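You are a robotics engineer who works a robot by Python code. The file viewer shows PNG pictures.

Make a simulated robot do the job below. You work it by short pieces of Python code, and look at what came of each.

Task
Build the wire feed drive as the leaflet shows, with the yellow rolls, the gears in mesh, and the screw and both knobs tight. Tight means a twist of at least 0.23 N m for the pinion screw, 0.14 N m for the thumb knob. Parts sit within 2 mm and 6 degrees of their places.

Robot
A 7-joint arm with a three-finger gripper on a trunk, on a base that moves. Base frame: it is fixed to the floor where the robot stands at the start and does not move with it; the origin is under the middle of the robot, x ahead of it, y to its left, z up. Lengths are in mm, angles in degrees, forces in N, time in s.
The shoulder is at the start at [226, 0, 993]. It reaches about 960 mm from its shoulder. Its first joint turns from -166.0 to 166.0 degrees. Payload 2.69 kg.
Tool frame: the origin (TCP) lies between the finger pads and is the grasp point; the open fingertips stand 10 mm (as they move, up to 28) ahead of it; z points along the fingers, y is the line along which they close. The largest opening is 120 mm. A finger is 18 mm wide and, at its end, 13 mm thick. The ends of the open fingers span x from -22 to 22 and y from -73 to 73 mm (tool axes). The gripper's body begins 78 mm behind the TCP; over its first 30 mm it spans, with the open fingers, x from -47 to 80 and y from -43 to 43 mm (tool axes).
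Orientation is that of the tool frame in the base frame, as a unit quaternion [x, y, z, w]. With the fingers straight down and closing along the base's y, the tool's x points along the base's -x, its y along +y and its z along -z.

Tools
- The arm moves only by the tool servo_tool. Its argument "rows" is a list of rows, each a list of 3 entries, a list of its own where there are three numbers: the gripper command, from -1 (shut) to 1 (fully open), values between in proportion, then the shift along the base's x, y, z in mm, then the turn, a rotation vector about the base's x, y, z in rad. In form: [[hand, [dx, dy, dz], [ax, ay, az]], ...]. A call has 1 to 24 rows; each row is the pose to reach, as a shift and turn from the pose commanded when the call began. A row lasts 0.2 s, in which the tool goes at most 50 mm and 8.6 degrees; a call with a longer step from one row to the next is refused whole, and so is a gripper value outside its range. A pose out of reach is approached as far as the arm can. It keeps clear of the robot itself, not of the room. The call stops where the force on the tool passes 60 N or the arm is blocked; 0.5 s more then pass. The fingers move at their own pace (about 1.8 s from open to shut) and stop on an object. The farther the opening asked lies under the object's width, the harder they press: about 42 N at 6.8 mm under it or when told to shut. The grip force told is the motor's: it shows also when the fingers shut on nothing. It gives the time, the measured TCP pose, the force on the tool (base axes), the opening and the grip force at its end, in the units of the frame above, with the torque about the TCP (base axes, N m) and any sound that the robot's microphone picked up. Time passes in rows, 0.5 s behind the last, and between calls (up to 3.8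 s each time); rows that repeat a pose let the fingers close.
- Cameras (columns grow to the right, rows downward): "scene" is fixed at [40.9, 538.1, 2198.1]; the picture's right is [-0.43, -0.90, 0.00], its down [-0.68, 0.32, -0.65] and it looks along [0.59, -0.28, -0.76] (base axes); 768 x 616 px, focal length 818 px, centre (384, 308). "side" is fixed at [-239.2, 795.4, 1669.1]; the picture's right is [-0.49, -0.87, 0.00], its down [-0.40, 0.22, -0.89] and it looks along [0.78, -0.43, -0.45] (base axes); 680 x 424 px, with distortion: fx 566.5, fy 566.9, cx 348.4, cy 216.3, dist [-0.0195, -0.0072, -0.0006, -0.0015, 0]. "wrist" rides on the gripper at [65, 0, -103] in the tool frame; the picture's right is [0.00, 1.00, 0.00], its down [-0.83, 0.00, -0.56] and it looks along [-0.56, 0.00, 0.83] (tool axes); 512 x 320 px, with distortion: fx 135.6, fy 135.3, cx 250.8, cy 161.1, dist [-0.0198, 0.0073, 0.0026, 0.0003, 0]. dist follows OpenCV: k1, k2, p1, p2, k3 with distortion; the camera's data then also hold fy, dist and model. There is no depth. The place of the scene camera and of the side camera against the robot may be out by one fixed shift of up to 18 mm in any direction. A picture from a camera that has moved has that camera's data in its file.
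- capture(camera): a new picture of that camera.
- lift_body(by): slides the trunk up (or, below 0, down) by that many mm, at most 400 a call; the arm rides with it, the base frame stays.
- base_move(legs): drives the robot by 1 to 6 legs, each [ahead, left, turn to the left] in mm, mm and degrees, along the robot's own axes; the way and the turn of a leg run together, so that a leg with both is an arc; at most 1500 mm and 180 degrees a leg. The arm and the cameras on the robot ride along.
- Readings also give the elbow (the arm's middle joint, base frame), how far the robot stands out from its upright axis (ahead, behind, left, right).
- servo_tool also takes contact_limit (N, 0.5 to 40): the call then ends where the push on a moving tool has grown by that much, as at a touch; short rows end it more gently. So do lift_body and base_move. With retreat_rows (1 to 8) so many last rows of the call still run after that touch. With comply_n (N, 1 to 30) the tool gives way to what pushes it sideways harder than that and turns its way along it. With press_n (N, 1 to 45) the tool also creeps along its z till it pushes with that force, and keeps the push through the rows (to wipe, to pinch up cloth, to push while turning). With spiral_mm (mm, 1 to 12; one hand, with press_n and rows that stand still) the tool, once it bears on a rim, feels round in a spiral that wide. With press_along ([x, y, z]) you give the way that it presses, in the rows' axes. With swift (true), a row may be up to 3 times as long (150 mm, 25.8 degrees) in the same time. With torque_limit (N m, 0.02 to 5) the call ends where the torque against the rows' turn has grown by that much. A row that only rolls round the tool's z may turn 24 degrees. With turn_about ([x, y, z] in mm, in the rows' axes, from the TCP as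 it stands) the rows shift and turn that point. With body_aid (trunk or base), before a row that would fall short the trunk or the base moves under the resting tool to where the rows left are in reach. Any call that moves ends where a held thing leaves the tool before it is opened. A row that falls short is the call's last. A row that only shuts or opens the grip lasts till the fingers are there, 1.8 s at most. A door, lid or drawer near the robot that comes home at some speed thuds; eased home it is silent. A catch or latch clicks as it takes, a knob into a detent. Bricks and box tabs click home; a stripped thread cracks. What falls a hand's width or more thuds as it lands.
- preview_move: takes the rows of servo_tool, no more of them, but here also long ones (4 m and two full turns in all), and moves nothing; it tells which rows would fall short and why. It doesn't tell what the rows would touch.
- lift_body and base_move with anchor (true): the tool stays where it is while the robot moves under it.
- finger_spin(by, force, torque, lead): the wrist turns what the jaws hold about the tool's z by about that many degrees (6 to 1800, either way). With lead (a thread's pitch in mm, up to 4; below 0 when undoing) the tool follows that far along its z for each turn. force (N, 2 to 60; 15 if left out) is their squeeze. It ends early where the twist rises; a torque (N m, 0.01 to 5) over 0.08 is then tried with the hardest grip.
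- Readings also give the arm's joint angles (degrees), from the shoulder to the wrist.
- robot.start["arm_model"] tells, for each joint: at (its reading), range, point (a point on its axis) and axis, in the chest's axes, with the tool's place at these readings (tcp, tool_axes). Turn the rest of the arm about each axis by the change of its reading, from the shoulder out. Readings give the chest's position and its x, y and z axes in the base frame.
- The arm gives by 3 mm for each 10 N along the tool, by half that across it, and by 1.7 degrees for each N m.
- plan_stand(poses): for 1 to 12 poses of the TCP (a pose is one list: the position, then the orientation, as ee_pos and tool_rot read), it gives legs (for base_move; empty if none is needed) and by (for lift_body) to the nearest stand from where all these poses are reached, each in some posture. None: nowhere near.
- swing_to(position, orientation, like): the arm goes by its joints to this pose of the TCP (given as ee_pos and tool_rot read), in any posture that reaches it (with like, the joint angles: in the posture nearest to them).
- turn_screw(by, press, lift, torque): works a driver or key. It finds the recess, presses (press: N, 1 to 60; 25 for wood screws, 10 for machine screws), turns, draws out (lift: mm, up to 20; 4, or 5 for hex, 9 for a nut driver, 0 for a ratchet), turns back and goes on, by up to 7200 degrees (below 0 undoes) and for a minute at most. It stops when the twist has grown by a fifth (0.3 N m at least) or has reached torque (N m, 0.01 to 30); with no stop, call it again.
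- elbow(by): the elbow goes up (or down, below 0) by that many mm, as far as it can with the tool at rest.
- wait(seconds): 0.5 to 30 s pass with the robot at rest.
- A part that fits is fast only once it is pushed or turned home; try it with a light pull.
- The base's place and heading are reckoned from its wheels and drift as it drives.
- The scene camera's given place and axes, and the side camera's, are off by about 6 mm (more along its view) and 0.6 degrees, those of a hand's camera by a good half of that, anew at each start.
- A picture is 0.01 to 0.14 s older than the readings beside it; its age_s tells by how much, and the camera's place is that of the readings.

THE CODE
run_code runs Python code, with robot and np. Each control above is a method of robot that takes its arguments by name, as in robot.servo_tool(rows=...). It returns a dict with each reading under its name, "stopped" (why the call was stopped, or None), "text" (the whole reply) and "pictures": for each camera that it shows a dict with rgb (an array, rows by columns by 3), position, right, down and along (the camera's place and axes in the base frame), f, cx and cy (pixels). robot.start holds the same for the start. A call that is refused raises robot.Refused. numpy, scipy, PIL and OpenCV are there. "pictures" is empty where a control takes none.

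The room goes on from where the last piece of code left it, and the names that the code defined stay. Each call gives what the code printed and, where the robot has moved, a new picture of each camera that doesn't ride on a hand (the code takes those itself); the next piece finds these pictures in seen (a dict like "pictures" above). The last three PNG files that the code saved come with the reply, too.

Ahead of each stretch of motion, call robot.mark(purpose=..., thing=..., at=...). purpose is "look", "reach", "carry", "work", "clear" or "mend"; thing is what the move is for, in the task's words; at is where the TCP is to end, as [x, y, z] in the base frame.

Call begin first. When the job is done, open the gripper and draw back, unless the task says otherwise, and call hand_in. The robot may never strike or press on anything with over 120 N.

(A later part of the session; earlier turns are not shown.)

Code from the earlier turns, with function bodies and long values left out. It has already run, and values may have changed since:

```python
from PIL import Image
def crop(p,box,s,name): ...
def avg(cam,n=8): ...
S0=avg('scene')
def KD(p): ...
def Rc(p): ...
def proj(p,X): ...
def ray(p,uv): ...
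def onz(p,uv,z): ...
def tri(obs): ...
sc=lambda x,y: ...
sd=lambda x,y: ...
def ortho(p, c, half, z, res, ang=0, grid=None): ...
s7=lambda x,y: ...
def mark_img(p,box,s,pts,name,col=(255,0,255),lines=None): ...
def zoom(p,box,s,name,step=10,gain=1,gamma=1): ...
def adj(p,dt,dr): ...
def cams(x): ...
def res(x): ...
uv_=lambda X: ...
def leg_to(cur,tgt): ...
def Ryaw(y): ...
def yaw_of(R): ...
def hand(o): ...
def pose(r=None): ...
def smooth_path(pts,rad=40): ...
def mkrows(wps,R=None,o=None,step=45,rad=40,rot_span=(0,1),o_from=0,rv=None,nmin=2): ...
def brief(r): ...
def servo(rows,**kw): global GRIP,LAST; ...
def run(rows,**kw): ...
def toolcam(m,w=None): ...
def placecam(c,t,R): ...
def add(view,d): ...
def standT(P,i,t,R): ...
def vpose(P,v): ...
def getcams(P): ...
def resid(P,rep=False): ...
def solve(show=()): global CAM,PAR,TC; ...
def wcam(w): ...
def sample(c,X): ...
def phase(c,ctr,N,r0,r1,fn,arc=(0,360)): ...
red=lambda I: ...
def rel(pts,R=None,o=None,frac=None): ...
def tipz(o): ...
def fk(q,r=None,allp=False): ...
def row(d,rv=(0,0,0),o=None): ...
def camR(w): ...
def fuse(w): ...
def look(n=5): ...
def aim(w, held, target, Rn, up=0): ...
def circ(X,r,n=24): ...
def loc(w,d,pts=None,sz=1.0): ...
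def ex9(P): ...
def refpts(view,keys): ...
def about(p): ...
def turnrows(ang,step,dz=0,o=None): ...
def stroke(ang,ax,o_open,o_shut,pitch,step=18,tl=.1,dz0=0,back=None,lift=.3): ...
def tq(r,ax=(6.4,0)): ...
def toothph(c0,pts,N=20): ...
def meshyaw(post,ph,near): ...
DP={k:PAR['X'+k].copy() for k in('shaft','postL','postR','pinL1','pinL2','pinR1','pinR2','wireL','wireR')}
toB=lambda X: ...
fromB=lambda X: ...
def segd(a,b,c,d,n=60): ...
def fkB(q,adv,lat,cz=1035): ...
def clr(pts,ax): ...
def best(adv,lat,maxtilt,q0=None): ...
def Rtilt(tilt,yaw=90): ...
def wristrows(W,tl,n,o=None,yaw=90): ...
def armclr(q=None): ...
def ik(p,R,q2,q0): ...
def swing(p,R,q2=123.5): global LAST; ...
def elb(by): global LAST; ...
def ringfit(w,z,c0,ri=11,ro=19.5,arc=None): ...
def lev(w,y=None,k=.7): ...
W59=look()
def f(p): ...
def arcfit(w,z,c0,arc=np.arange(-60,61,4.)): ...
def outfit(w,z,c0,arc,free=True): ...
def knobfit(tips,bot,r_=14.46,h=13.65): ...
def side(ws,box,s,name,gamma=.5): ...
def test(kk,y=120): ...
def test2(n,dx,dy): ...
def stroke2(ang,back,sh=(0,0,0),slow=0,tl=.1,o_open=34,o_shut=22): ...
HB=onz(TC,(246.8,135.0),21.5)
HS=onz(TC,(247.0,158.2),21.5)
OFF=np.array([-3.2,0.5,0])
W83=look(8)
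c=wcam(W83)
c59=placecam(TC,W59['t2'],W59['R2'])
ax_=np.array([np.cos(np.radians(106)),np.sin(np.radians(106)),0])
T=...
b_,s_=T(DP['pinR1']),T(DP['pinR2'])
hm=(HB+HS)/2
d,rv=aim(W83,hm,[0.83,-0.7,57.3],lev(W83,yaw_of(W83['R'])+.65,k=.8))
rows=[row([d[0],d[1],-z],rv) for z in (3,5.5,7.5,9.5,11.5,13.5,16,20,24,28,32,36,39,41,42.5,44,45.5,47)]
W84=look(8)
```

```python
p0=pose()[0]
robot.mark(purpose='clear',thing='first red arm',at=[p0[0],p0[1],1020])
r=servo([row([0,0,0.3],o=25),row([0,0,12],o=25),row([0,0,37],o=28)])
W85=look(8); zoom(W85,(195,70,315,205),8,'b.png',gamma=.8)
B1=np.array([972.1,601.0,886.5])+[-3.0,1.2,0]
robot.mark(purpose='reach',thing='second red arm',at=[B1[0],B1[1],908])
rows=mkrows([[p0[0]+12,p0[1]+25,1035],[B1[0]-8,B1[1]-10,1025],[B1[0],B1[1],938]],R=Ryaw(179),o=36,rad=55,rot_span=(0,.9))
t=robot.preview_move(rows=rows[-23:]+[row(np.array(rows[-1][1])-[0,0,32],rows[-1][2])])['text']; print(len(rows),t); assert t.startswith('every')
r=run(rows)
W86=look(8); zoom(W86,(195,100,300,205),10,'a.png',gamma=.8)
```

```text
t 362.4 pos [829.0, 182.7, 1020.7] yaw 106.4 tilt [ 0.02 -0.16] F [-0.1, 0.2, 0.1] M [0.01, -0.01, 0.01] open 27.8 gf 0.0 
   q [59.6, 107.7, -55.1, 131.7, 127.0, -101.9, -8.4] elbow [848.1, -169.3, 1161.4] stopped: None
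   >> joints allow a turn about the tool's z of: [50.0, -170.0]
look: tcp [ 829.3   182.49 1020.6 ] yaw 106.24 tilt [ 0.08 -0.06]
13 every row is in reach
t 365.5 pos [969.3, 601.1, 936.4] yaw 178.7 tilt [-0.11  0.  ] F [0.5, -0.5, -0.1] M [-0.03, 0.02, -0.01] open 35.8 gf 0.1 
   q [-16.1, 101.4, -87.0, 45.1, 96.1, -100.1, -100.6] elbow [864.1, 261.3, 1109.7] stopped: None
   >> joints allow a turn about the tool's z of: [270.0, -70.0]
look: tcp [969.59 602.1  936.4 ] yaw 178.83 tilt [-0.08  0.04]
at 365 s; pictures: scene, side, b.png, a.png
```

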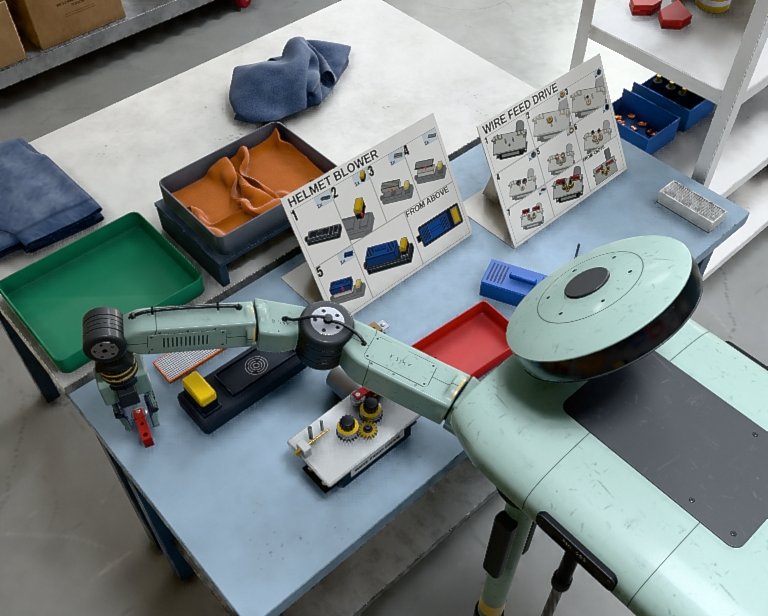

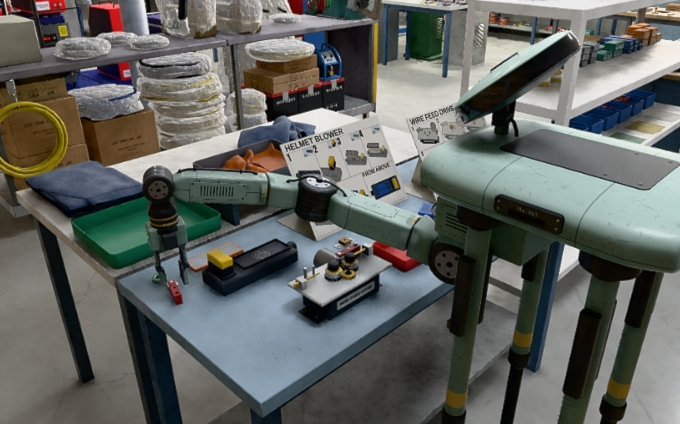

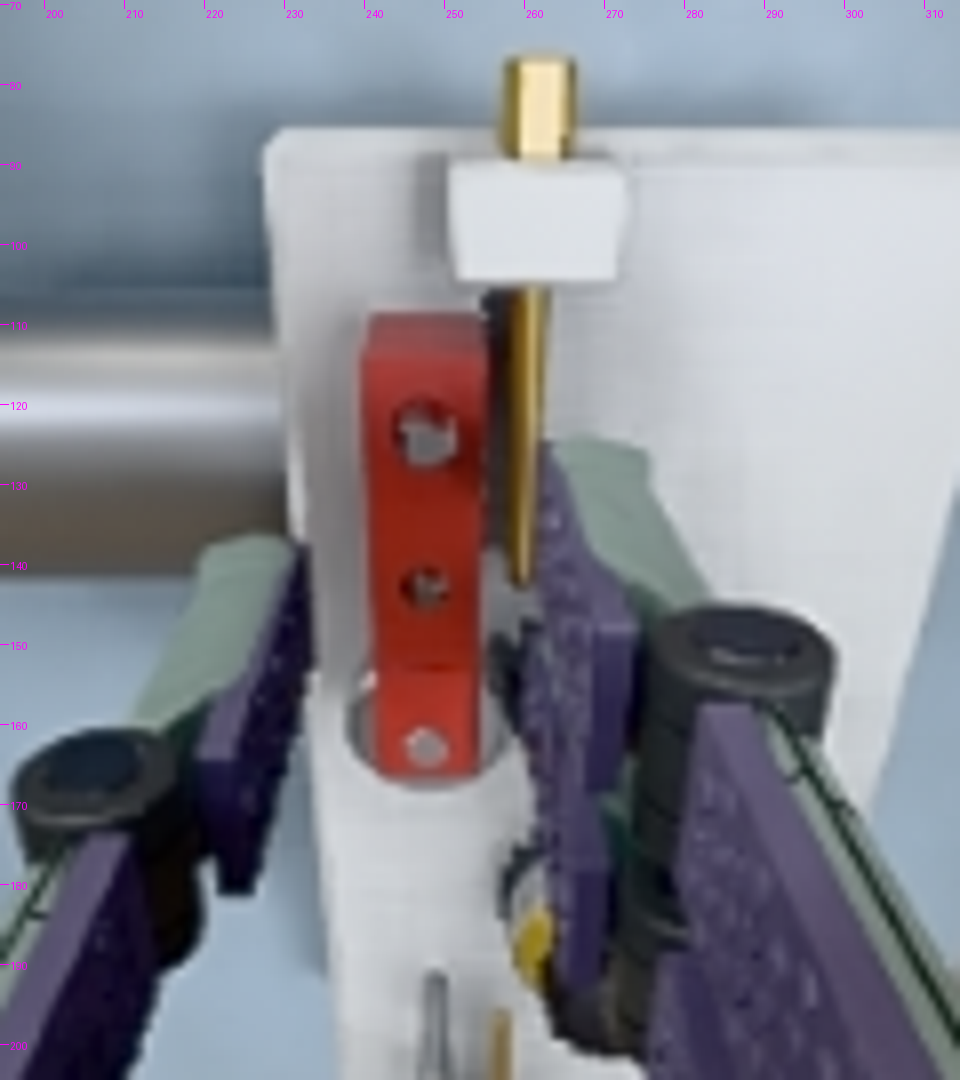

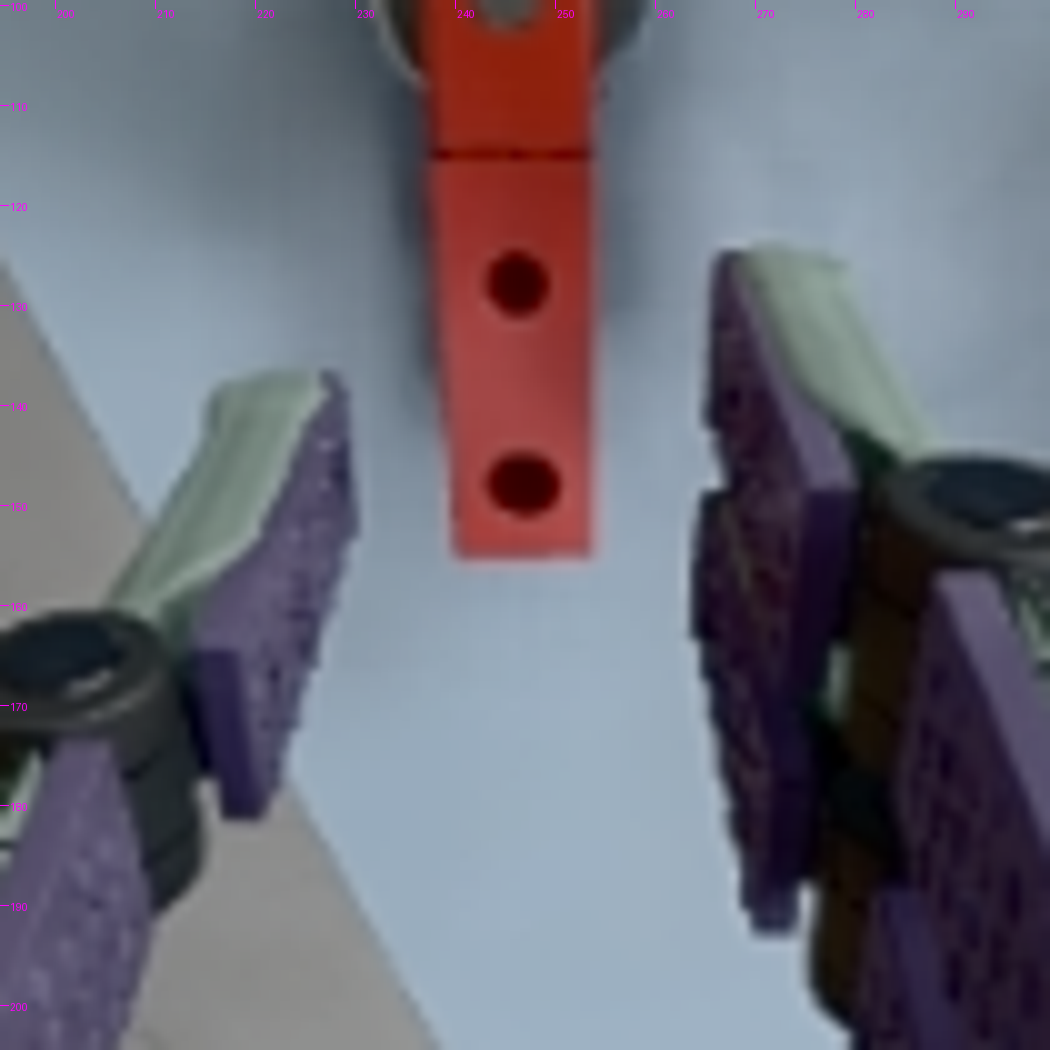

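```python
zt=W86['tcp'][2]-860.5
s_,b_=onz(TC,(246.3,127.8),zt-26),onz(TC,(246.9,147.9),zt-26); a_=onz(TC,(245.2,98.3),zt-26); print(s_,b_,a_)
an=np.degrees(np.arctan2((a_-b_)[1],(a_-b_)[0])); print(an)
d,rv=aim(W86,[0,-.2,21.9],(s_+b_)/2,lev(W86,yaw_of(W86['R'])-(an-.3))); print(d,np.degrees(rv))
r=servo([row([d[0],d[1],d[2]*.45],rv),row([d[0],d[1],d[2]*.85],rv,o=30),row(d,rv,o=27),row(d,rv,o=10.5)])
W87=look(8); zoom(W87,(200,80,295,185),10,'a.png',gamma=.8)
```

```text
[10.34 -1.39 49.9 ] [-15.6   -1.05  49.9 ] [41.54 -2.03 49.9 ]
-0.9764720121533803
[ -2.67   1.11 -27.99] [-0.03 -0.06  1.28]
t 367.0 pos [966.6, 603.0, 910.1] yaw -179.8 tilt [0. 0.] F [0.0, 0.3, -0.5] M [0.04, -0.04, -0.02] open 18.0 gf 30.6 
   q [-15.1, 99.0, -87.0, 48.0, 94.7, -98.2, -100.4] elbow [868.2, 259.6, 1088.9] stopped: None
   >> joints allow a turn about the tool's z of: [270.0, -70.0]
look: tcp [967.06 603.2  909.73] yaw -179.72 tilt [-0.05  0.06]
at 367 s; pictures: scene, side, a.png
```

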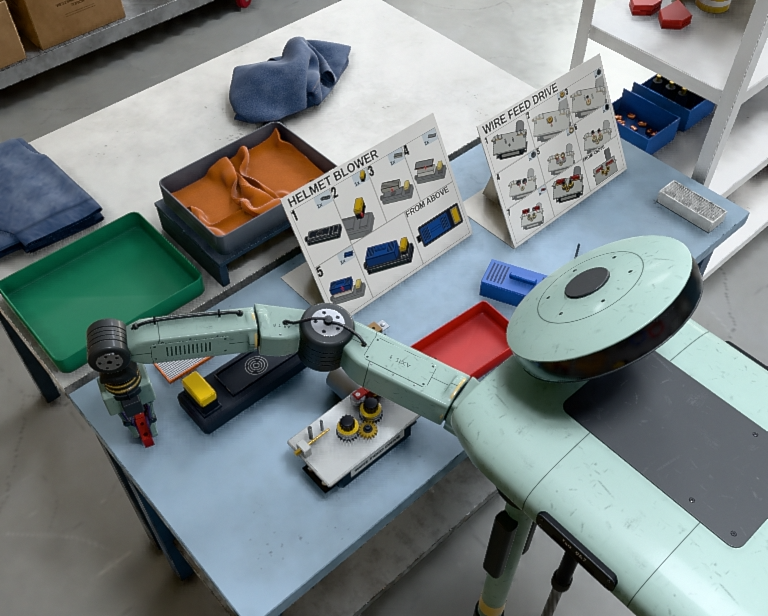

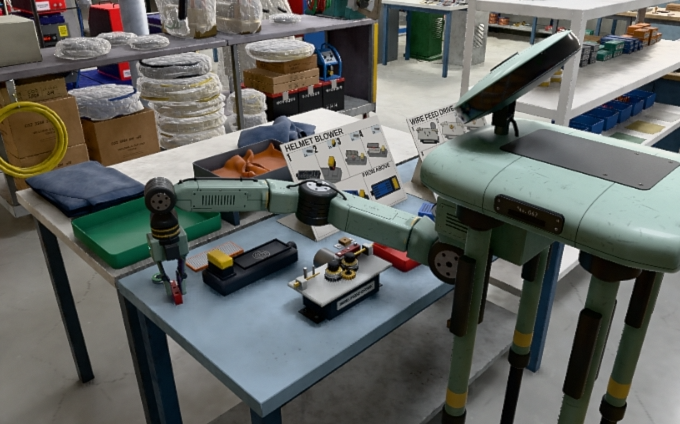

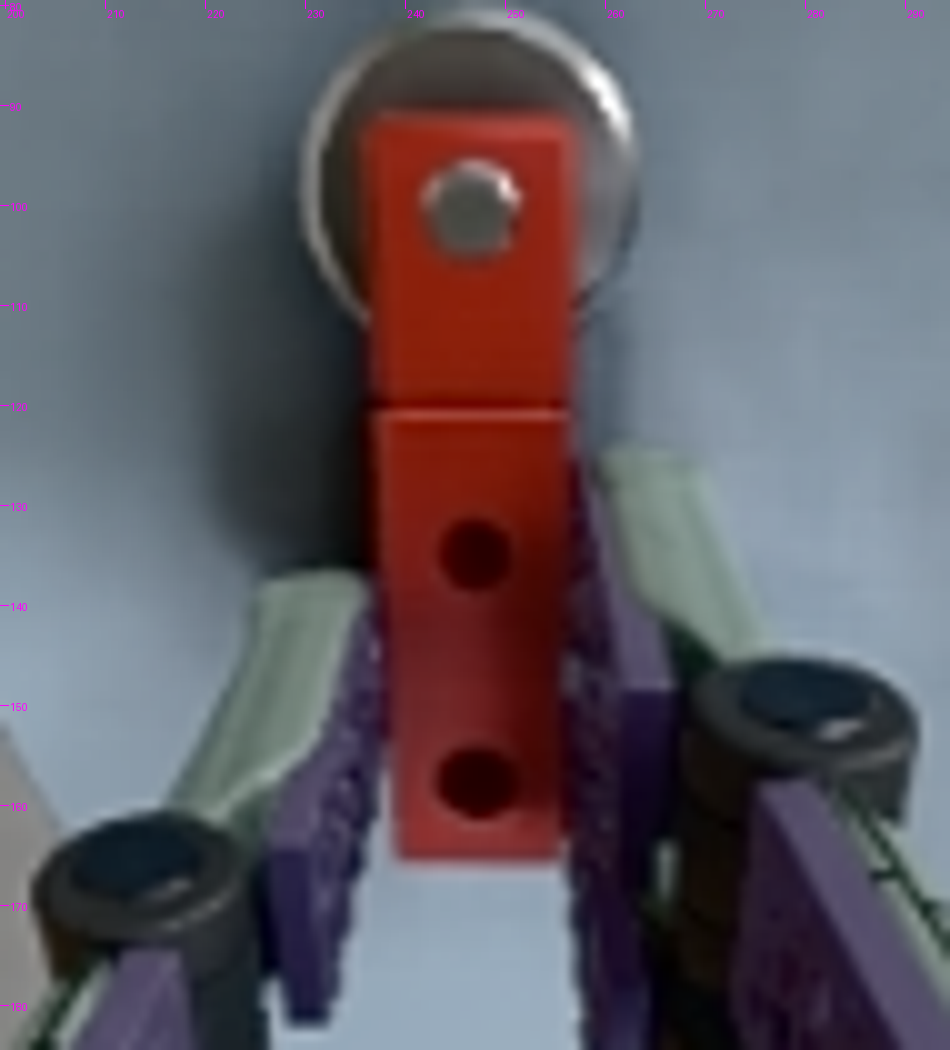

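```python
for z in (21,22,23,24): print(z,[onz(TC,uv,z)[:2].round(2).tolist() for uv in [(247.0,134.8),(247.2,157.8),(246.6,100.4)]])
PM=(DP['pinL1']+DP['pinL2'])/2+[-3,1,0]
robot.mark(purpose='carry',thing='second red arm onto the left pins',at=[PM[0],PM[1],984])
p0=pose()[0]
rows=mkrows([[p0[0]-6,p0[1]-4,1030],[PM[0],PM[1],1050],[PM[0],PM[1],1026]],R=Ryaw(106.4),rad=45,step=38,rot_span=(.15,.9))
t=robot.preview_move(rows=rows[-24:])['text']; print(len(rows),t); assert t.startswith('every')
r=run(rows)
W88=look(8); zoom(W88,(200,5,340,205),6,'a.png',gamma=.9); side([W87,W88],(226,75,268,175),10,'b.png',gamma=.7)
for k in DP: print(k,proj(wcam(W88),DP[k]+OFF))
```

```text
21 [[13.79, 0.08], [-12.03, -0.04], [44.24, 0.14]]
22 [[13.37, 0.06], [-12.66, -0.07], [44.08, 0.11]]
23 [[12.96, 0.03], [-13.29, -0.1], [43.91, 0.09]]
24 [[12.54, 0.0], [-13.92, -0.13], [43.75, 0.06]]
13 every row is in reach
t 370.1 pos [788.0, 321.8, 1025.5] yaw 106.4 tilt [-0.23 -0.11] F [0.2, 0.3, -1.4] M [0.05, 0.0, 0.02] open 18.0 gf 29.9 
   q [31.0, 111.4, -62.6, 121.4, 123.1, -100.2, 8.4] elbow [911.7, -7.0, 1176.2] stopped: None
   >> joints allow a turn about the tool's z of: [170.0, -190.0]
look: tcp [ 788.28  321.32 1025.87] yaw 106.54 tilt [-0.2  -0.03]
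shaft [301.82  63.36]
postL [281.56  93.2 ]
postR [290.27  20.69]
pinL1 [247.23 142.89]
pinL2 [247.54 121.37]
pinR1 [ 245.59 -137.83]
pinR2 [247.05 -40.  ]
wireL [260.18 114.04]
wireR [266.05 -16.56]
washer [302.32  63.28]
nozR [ 290.62 -486.43]
footR1 [246.92 -80.46]
footL2 [247.88 112.76]
at 370 s; pictures: scene, side, a.png, b.png
```

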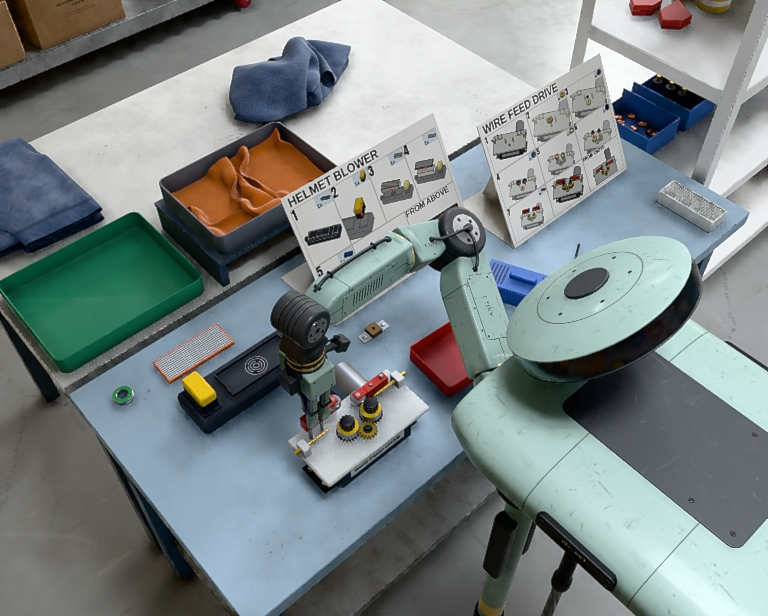

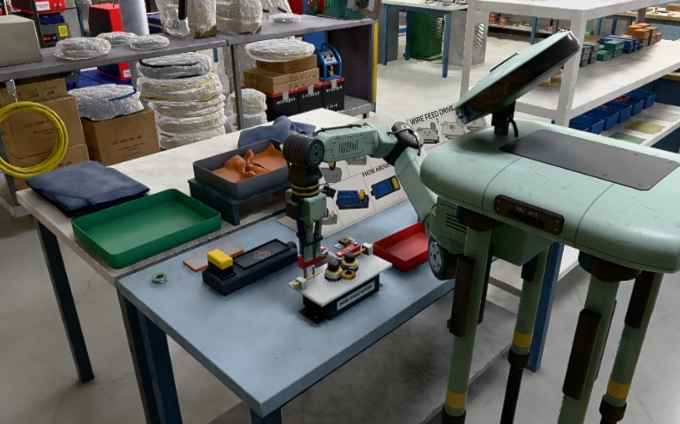

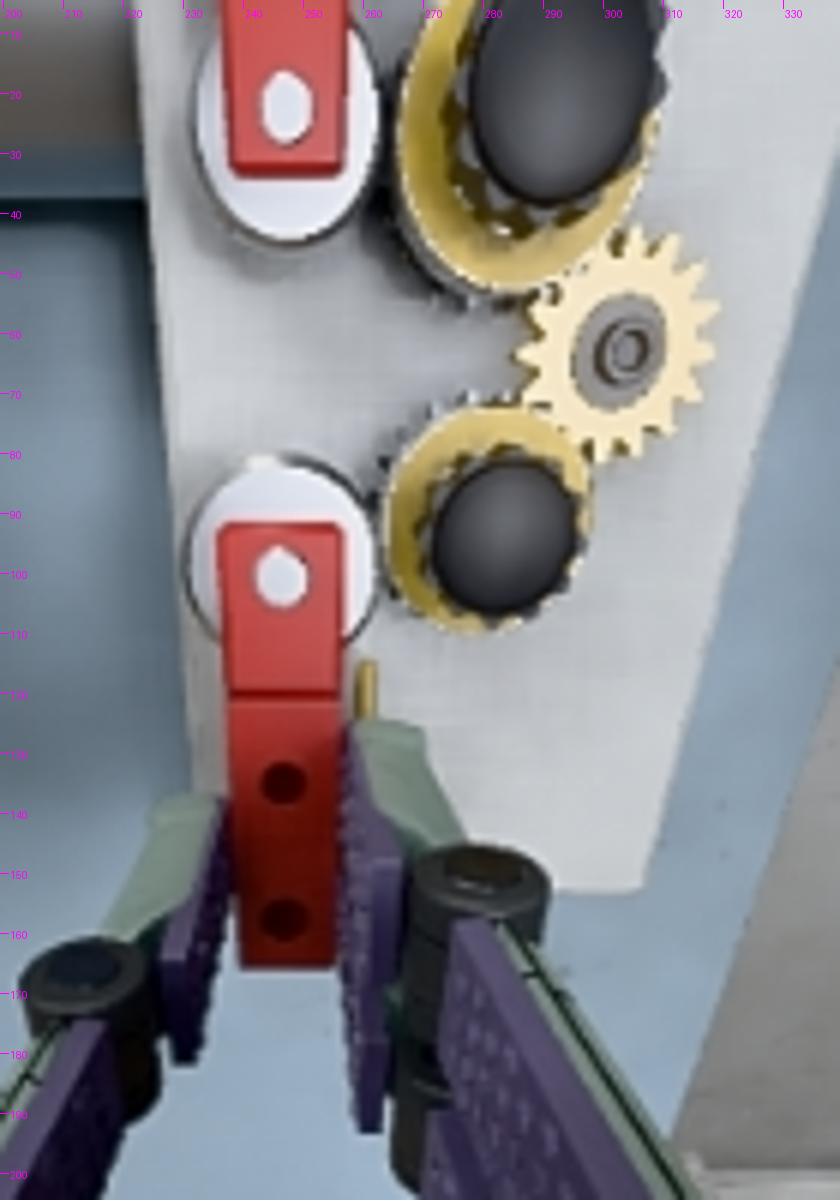

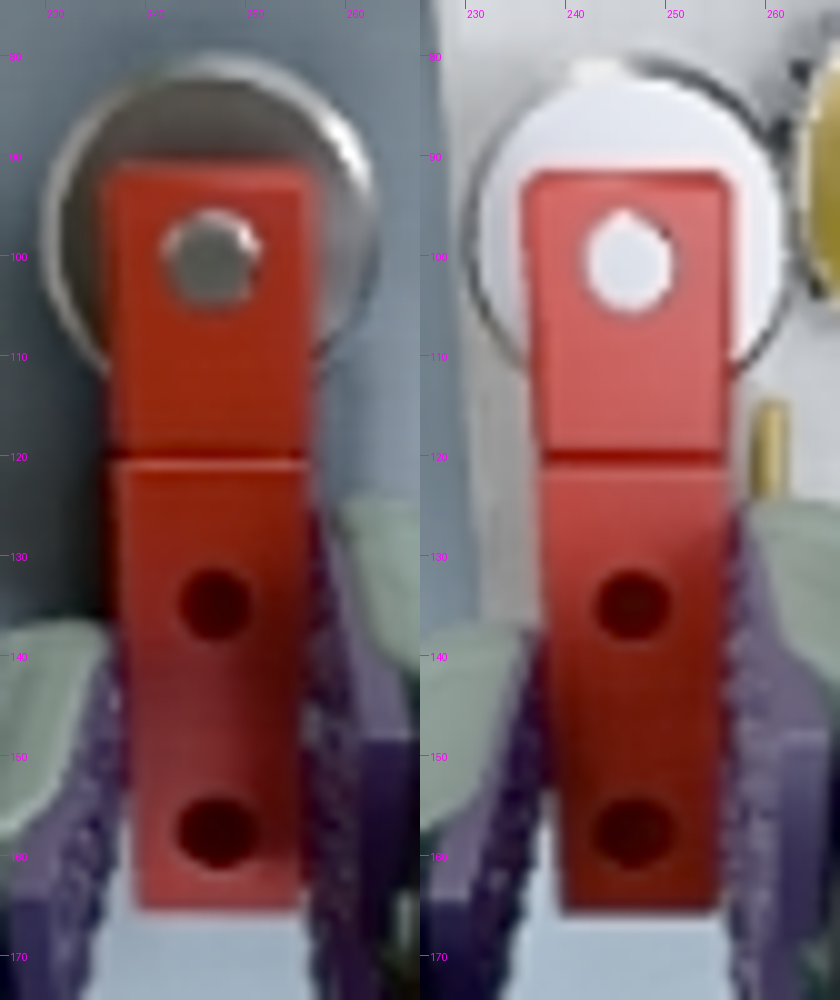

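```python
HS,HB=onz(TC,(246.7,134.9),22.7),onz(TC,(246.8,157.7),22.7); print(HS,HB,onz(TC,(246.3,100.4),22.7))
DP['knobL']=np.r_[DP['postL'][:2],973.3]
T=loc(W88,{'washer':(302.5,62.9),'wireL':(260.5,114.3),'knobL':(283.7,93.8)},DP)
b_,s_=T(DP['pinL1']),T(DP['pinL2']); print(s_,b_,T(DP['pinR1']),T([*DP['postL'][:2],957.5]))
outfit(W88,W88['tcp'][2]-957.5,T(DP['postL']),np.r_[150:360:4.])
print(onz(TC,(247.1,22),W88['tcp'][2]-962))
```

```text
[12.98 -0.25 22.7 ] [-12.97  -0.52  22.7 ] [43.96 -0.16 22.7 ]
loc [ 3.49 -0.18 -0.43 -0.02  0.01 -0.02] res [ 0.27  0.1  -0.03 -0.35 -0.26  0.17]
[14.68  0.23 60.18] [-11.53  -0.36  55.73] [158.43   0.78  55.66] [45.43 36.84 68.07]
out [45.16 38.01] r 19.57 z 68.4 rms 0.21
[101.21   0.32  63.87]
at 370 s; pictures: none, as the robot has not moved
```

```python
d,rv=aim(W88,[0,-0.38,48.7],[1.5,-0.1,58],lev(W88,k=.7)); print(d,np.degrees(rv))
rows=[row([d[0],d[1],-z],rv) for z in (3,5.5,7.5,9.5,11.5,13.5,16,20,24,28,32,36,39,41,42.5,44,45.5,47)]
r=servo(rows,contact_limit=5)
W89=look(8); zoom(W89,(200,5,340,205),6,'a.png',gamma=.9); side([W88,W89],(226,75,268,175),10,'b.png',gamma=.7)
```

```text
[ 0.01 -1.54 -9.3 ] [ 0.02 -0.14  0.  ]
t 373.7 pos [788.5, 319.7, 985.2] yaw 106.6 tilt [-0.23 -0.12] F [-1.4, 0.5, 0.8] M [0.02, -0.01, -0.03] open 18.0 gf 29.9 
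   q [31.3, 108.2, -66.4, 125.6, 118.8, -97.3, 9.6] elbow [920.0, -15.1, 1160.4] stopped: stopped in row 16: the force on the tool changed by as much as was asked; the commanded pose now lies on the row's line, as far along as the tool got
   >> joints allow a turn about the tool's z of: [170.0, -190.0]
   >> stopped in row 16: the force on the tool changed by as much as was asked; the commanded pose now lies on the row's line, as far along as the tool got
look: tcp [788.86 319.31 985.17] yaw 106.53 tilt [-0.18  0.07]
at 374 s; pictures: scene, side, a.png, b.png
```

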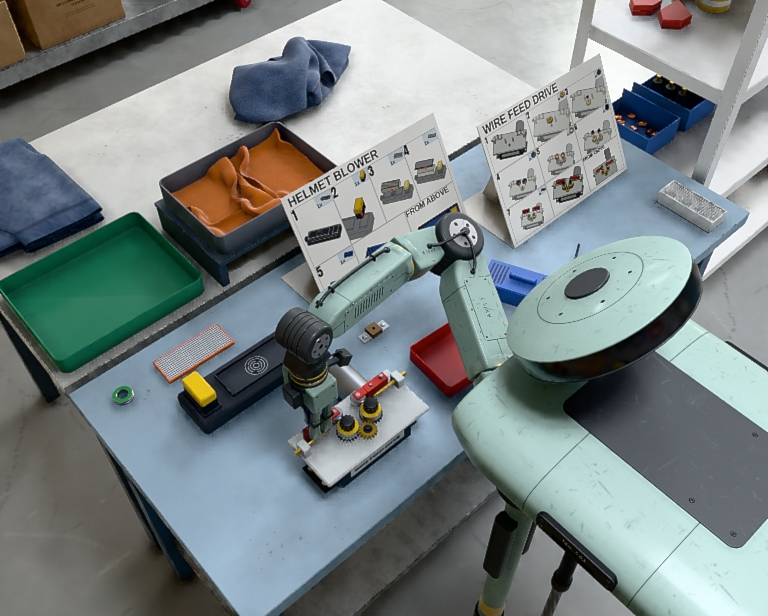

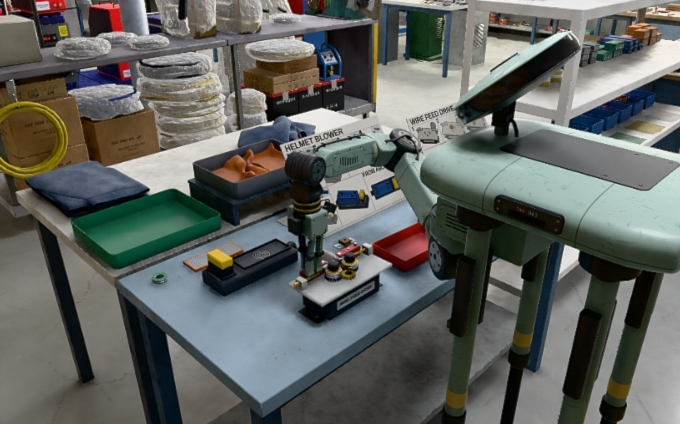

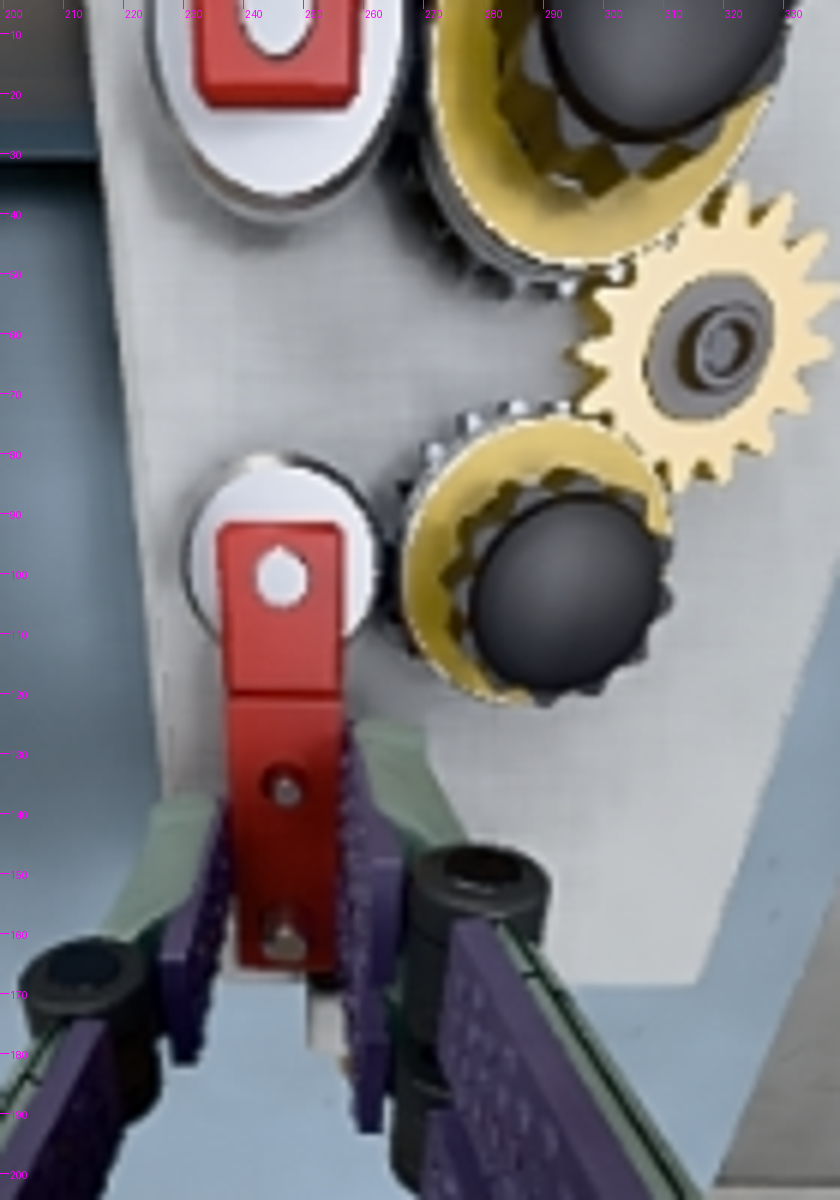

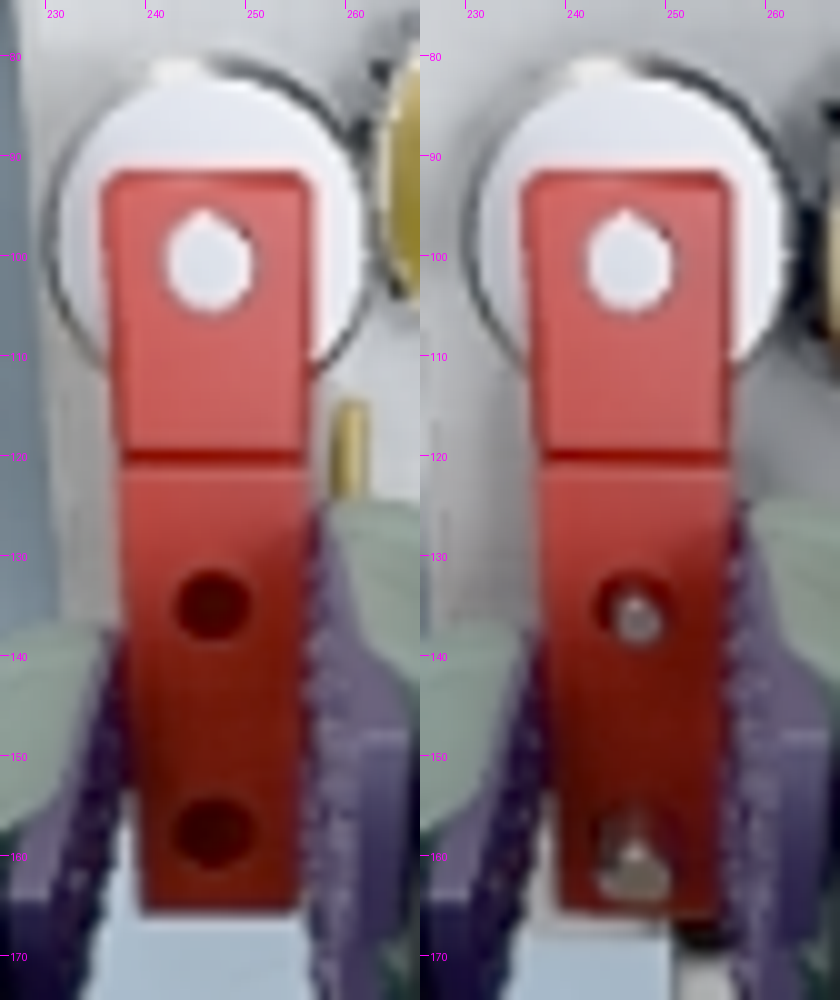

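```python
p0=pose()[0]
robot.mark(purpose='clear',thing='second red arm',at=[p0[0],p0[1],1110])
rows=[row([0,0,0.3],o=25),row([0,0,12],o=25),row([0,0,40],o=28),row([0,0,75],o=120),row([0,0,105],o=120),row([0,0,125],o=120)]
print(robot.preview_move(rows=rows)['text'])
r=servo(rows)
W90=look(10)
ortho(wcam(W90),(785,243),(75,140),958,.25,ang=16).save('a.png')
Sx=avg('scene',8); Dx=avg('side',8)
zoom(Sx,(275,350,440,500),6,'b.png',step=0); zoom(Dx,(280,228,400,330),8,'c.png',step=0)
```

```text
every row is in reach
t 375.6 pos [790.4, 318.7, 1111.1] yaw 106.6 tilt [-0.21 -0.28] F [0.4, -0.2, -0.9] M [0.04, -0.06, 0.03] open 101.6 gf 0.1 
   q [29.3, 116.5, -55.1, 111.1, 129.5, -108.6, 6.5] elbow [897.9, 2.7, 1210.4] stopped: None
   >> joints allow a turn about the tool's z of: [170.0, -180.0]
look: tcp [ 789.92  319.1  1111.54] yaw 106.59 tilt [-0.01  0.07]
at 376 s; pictures: scene, side, a.png, b.png, c.png
```

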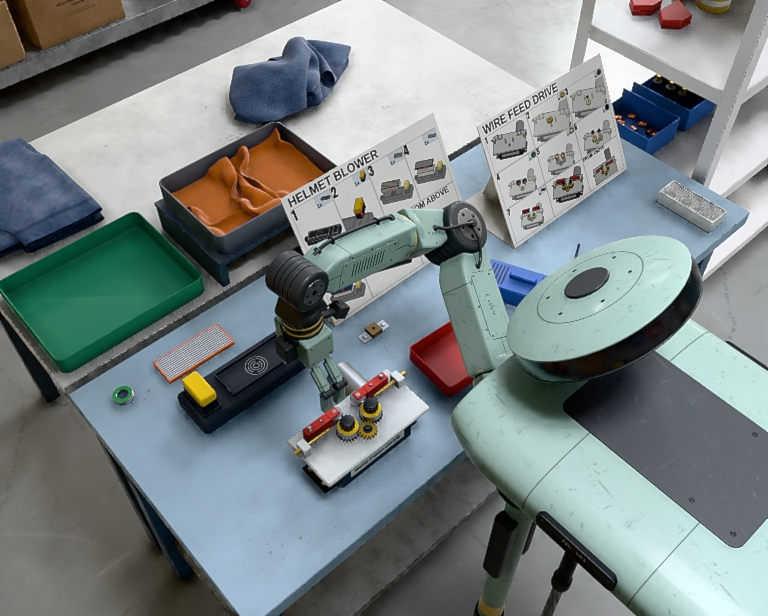

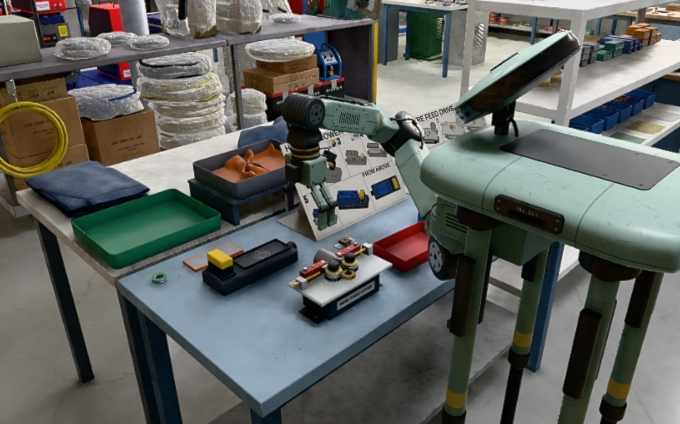

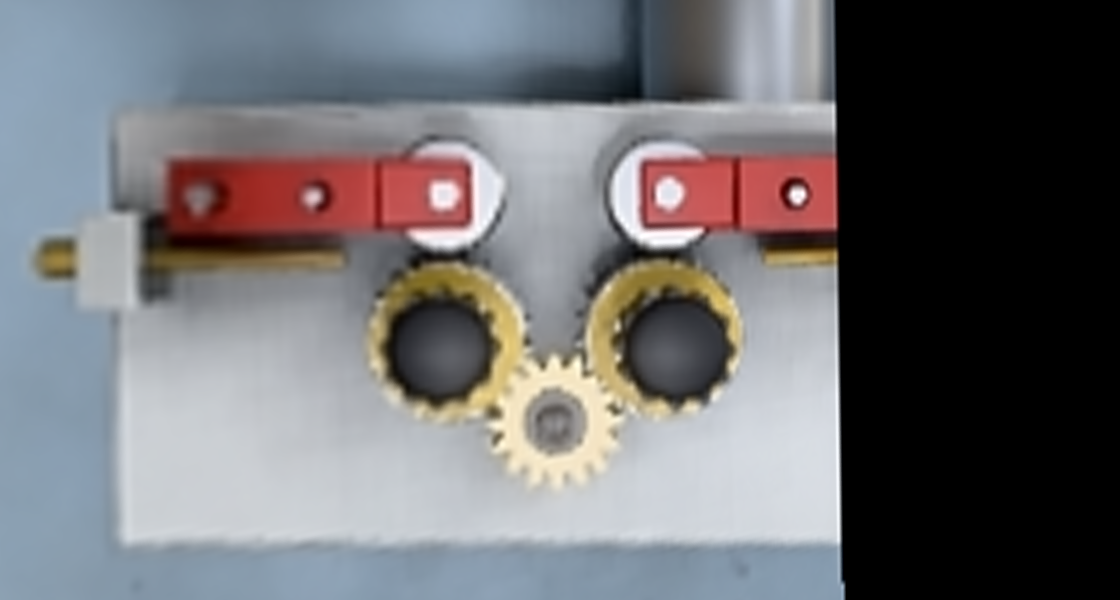

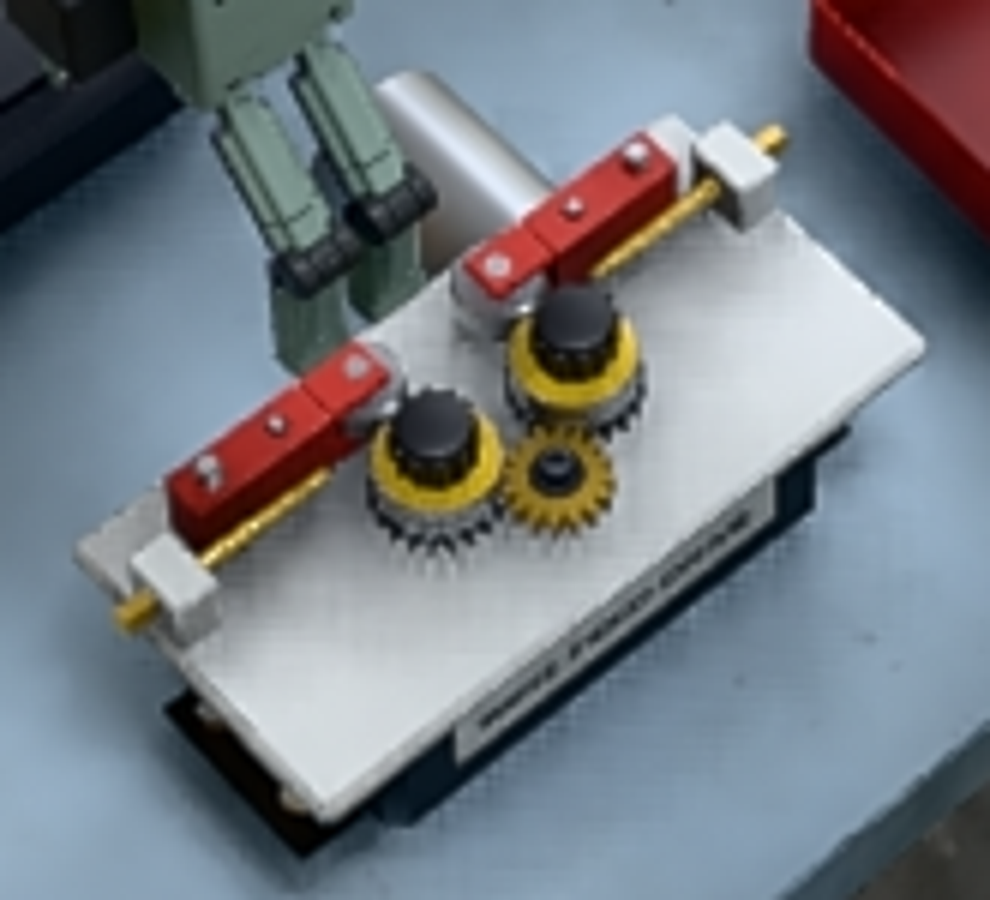

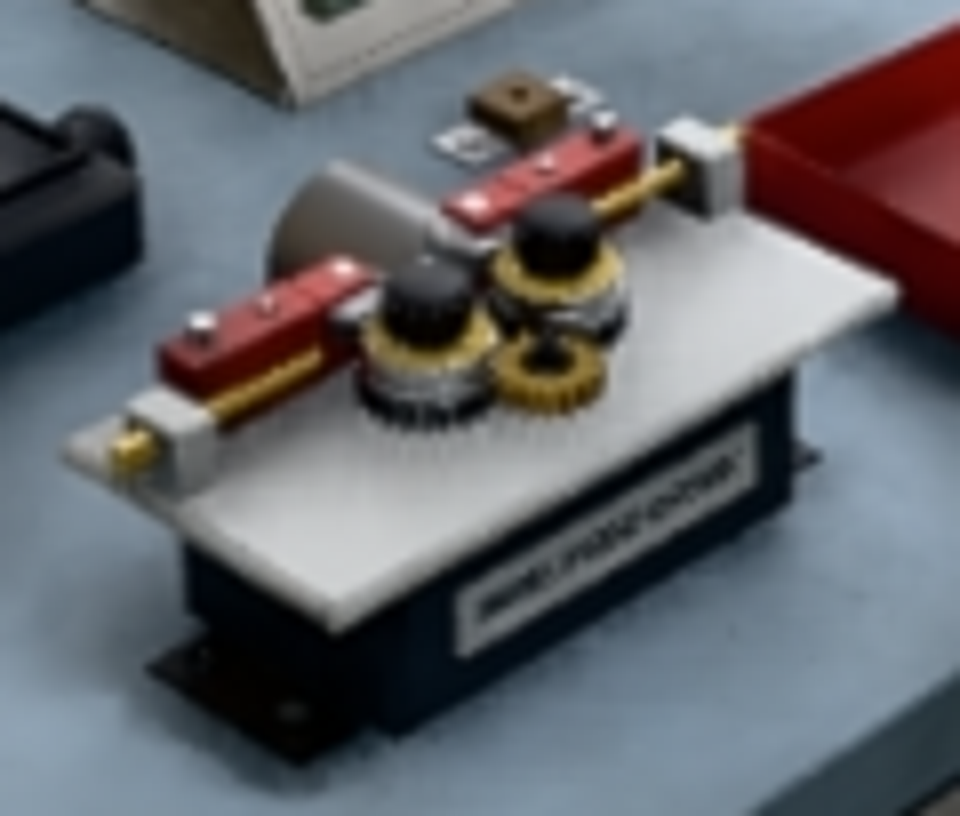

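```python
a=np.asarray(S0['rgb'],float); b_=np.asarray(Sx['rgb'],float)
df=np.clip(np.abs(a-b_).max(-1)*4,0,255)
im=np.hstack([a,np.repeat(df[...,None],3,-1)]).astype(np.uint8); Image.fromarray(im).save('a.png')
```

```text
at 376 s; pictures: a.png
```

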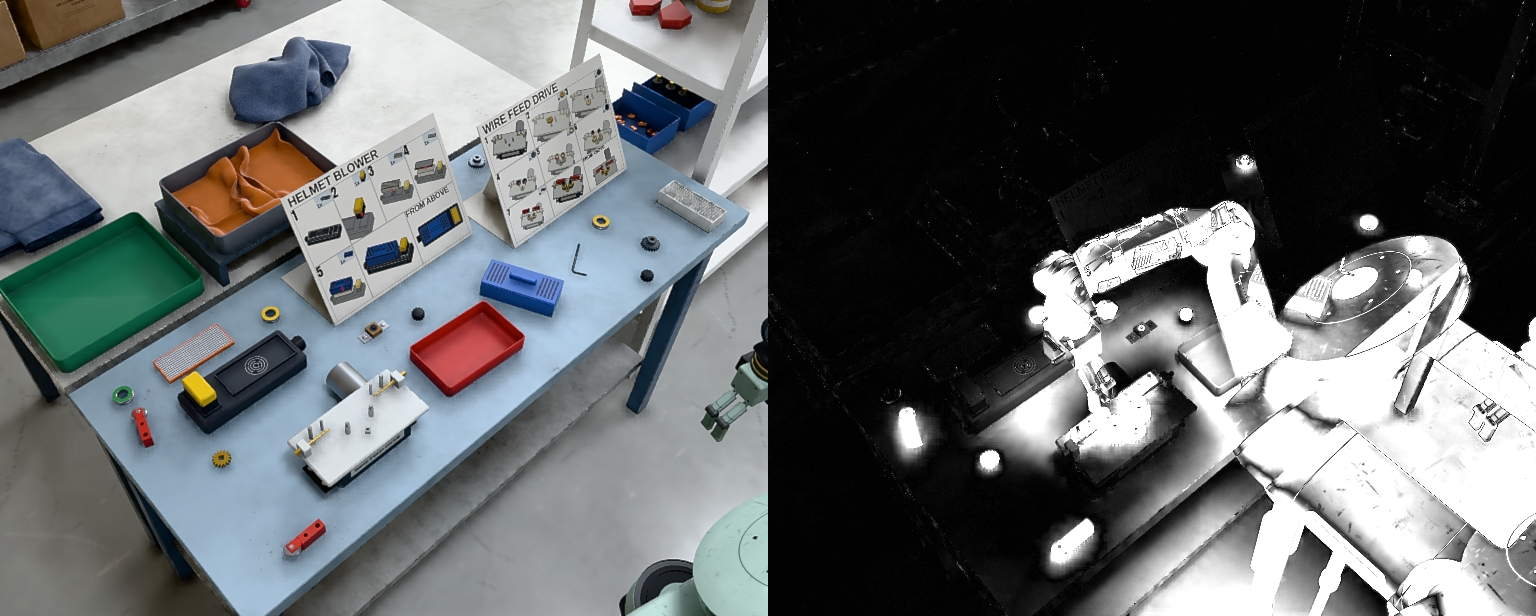

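Request:
hand_in()

```text
Handed in.
```

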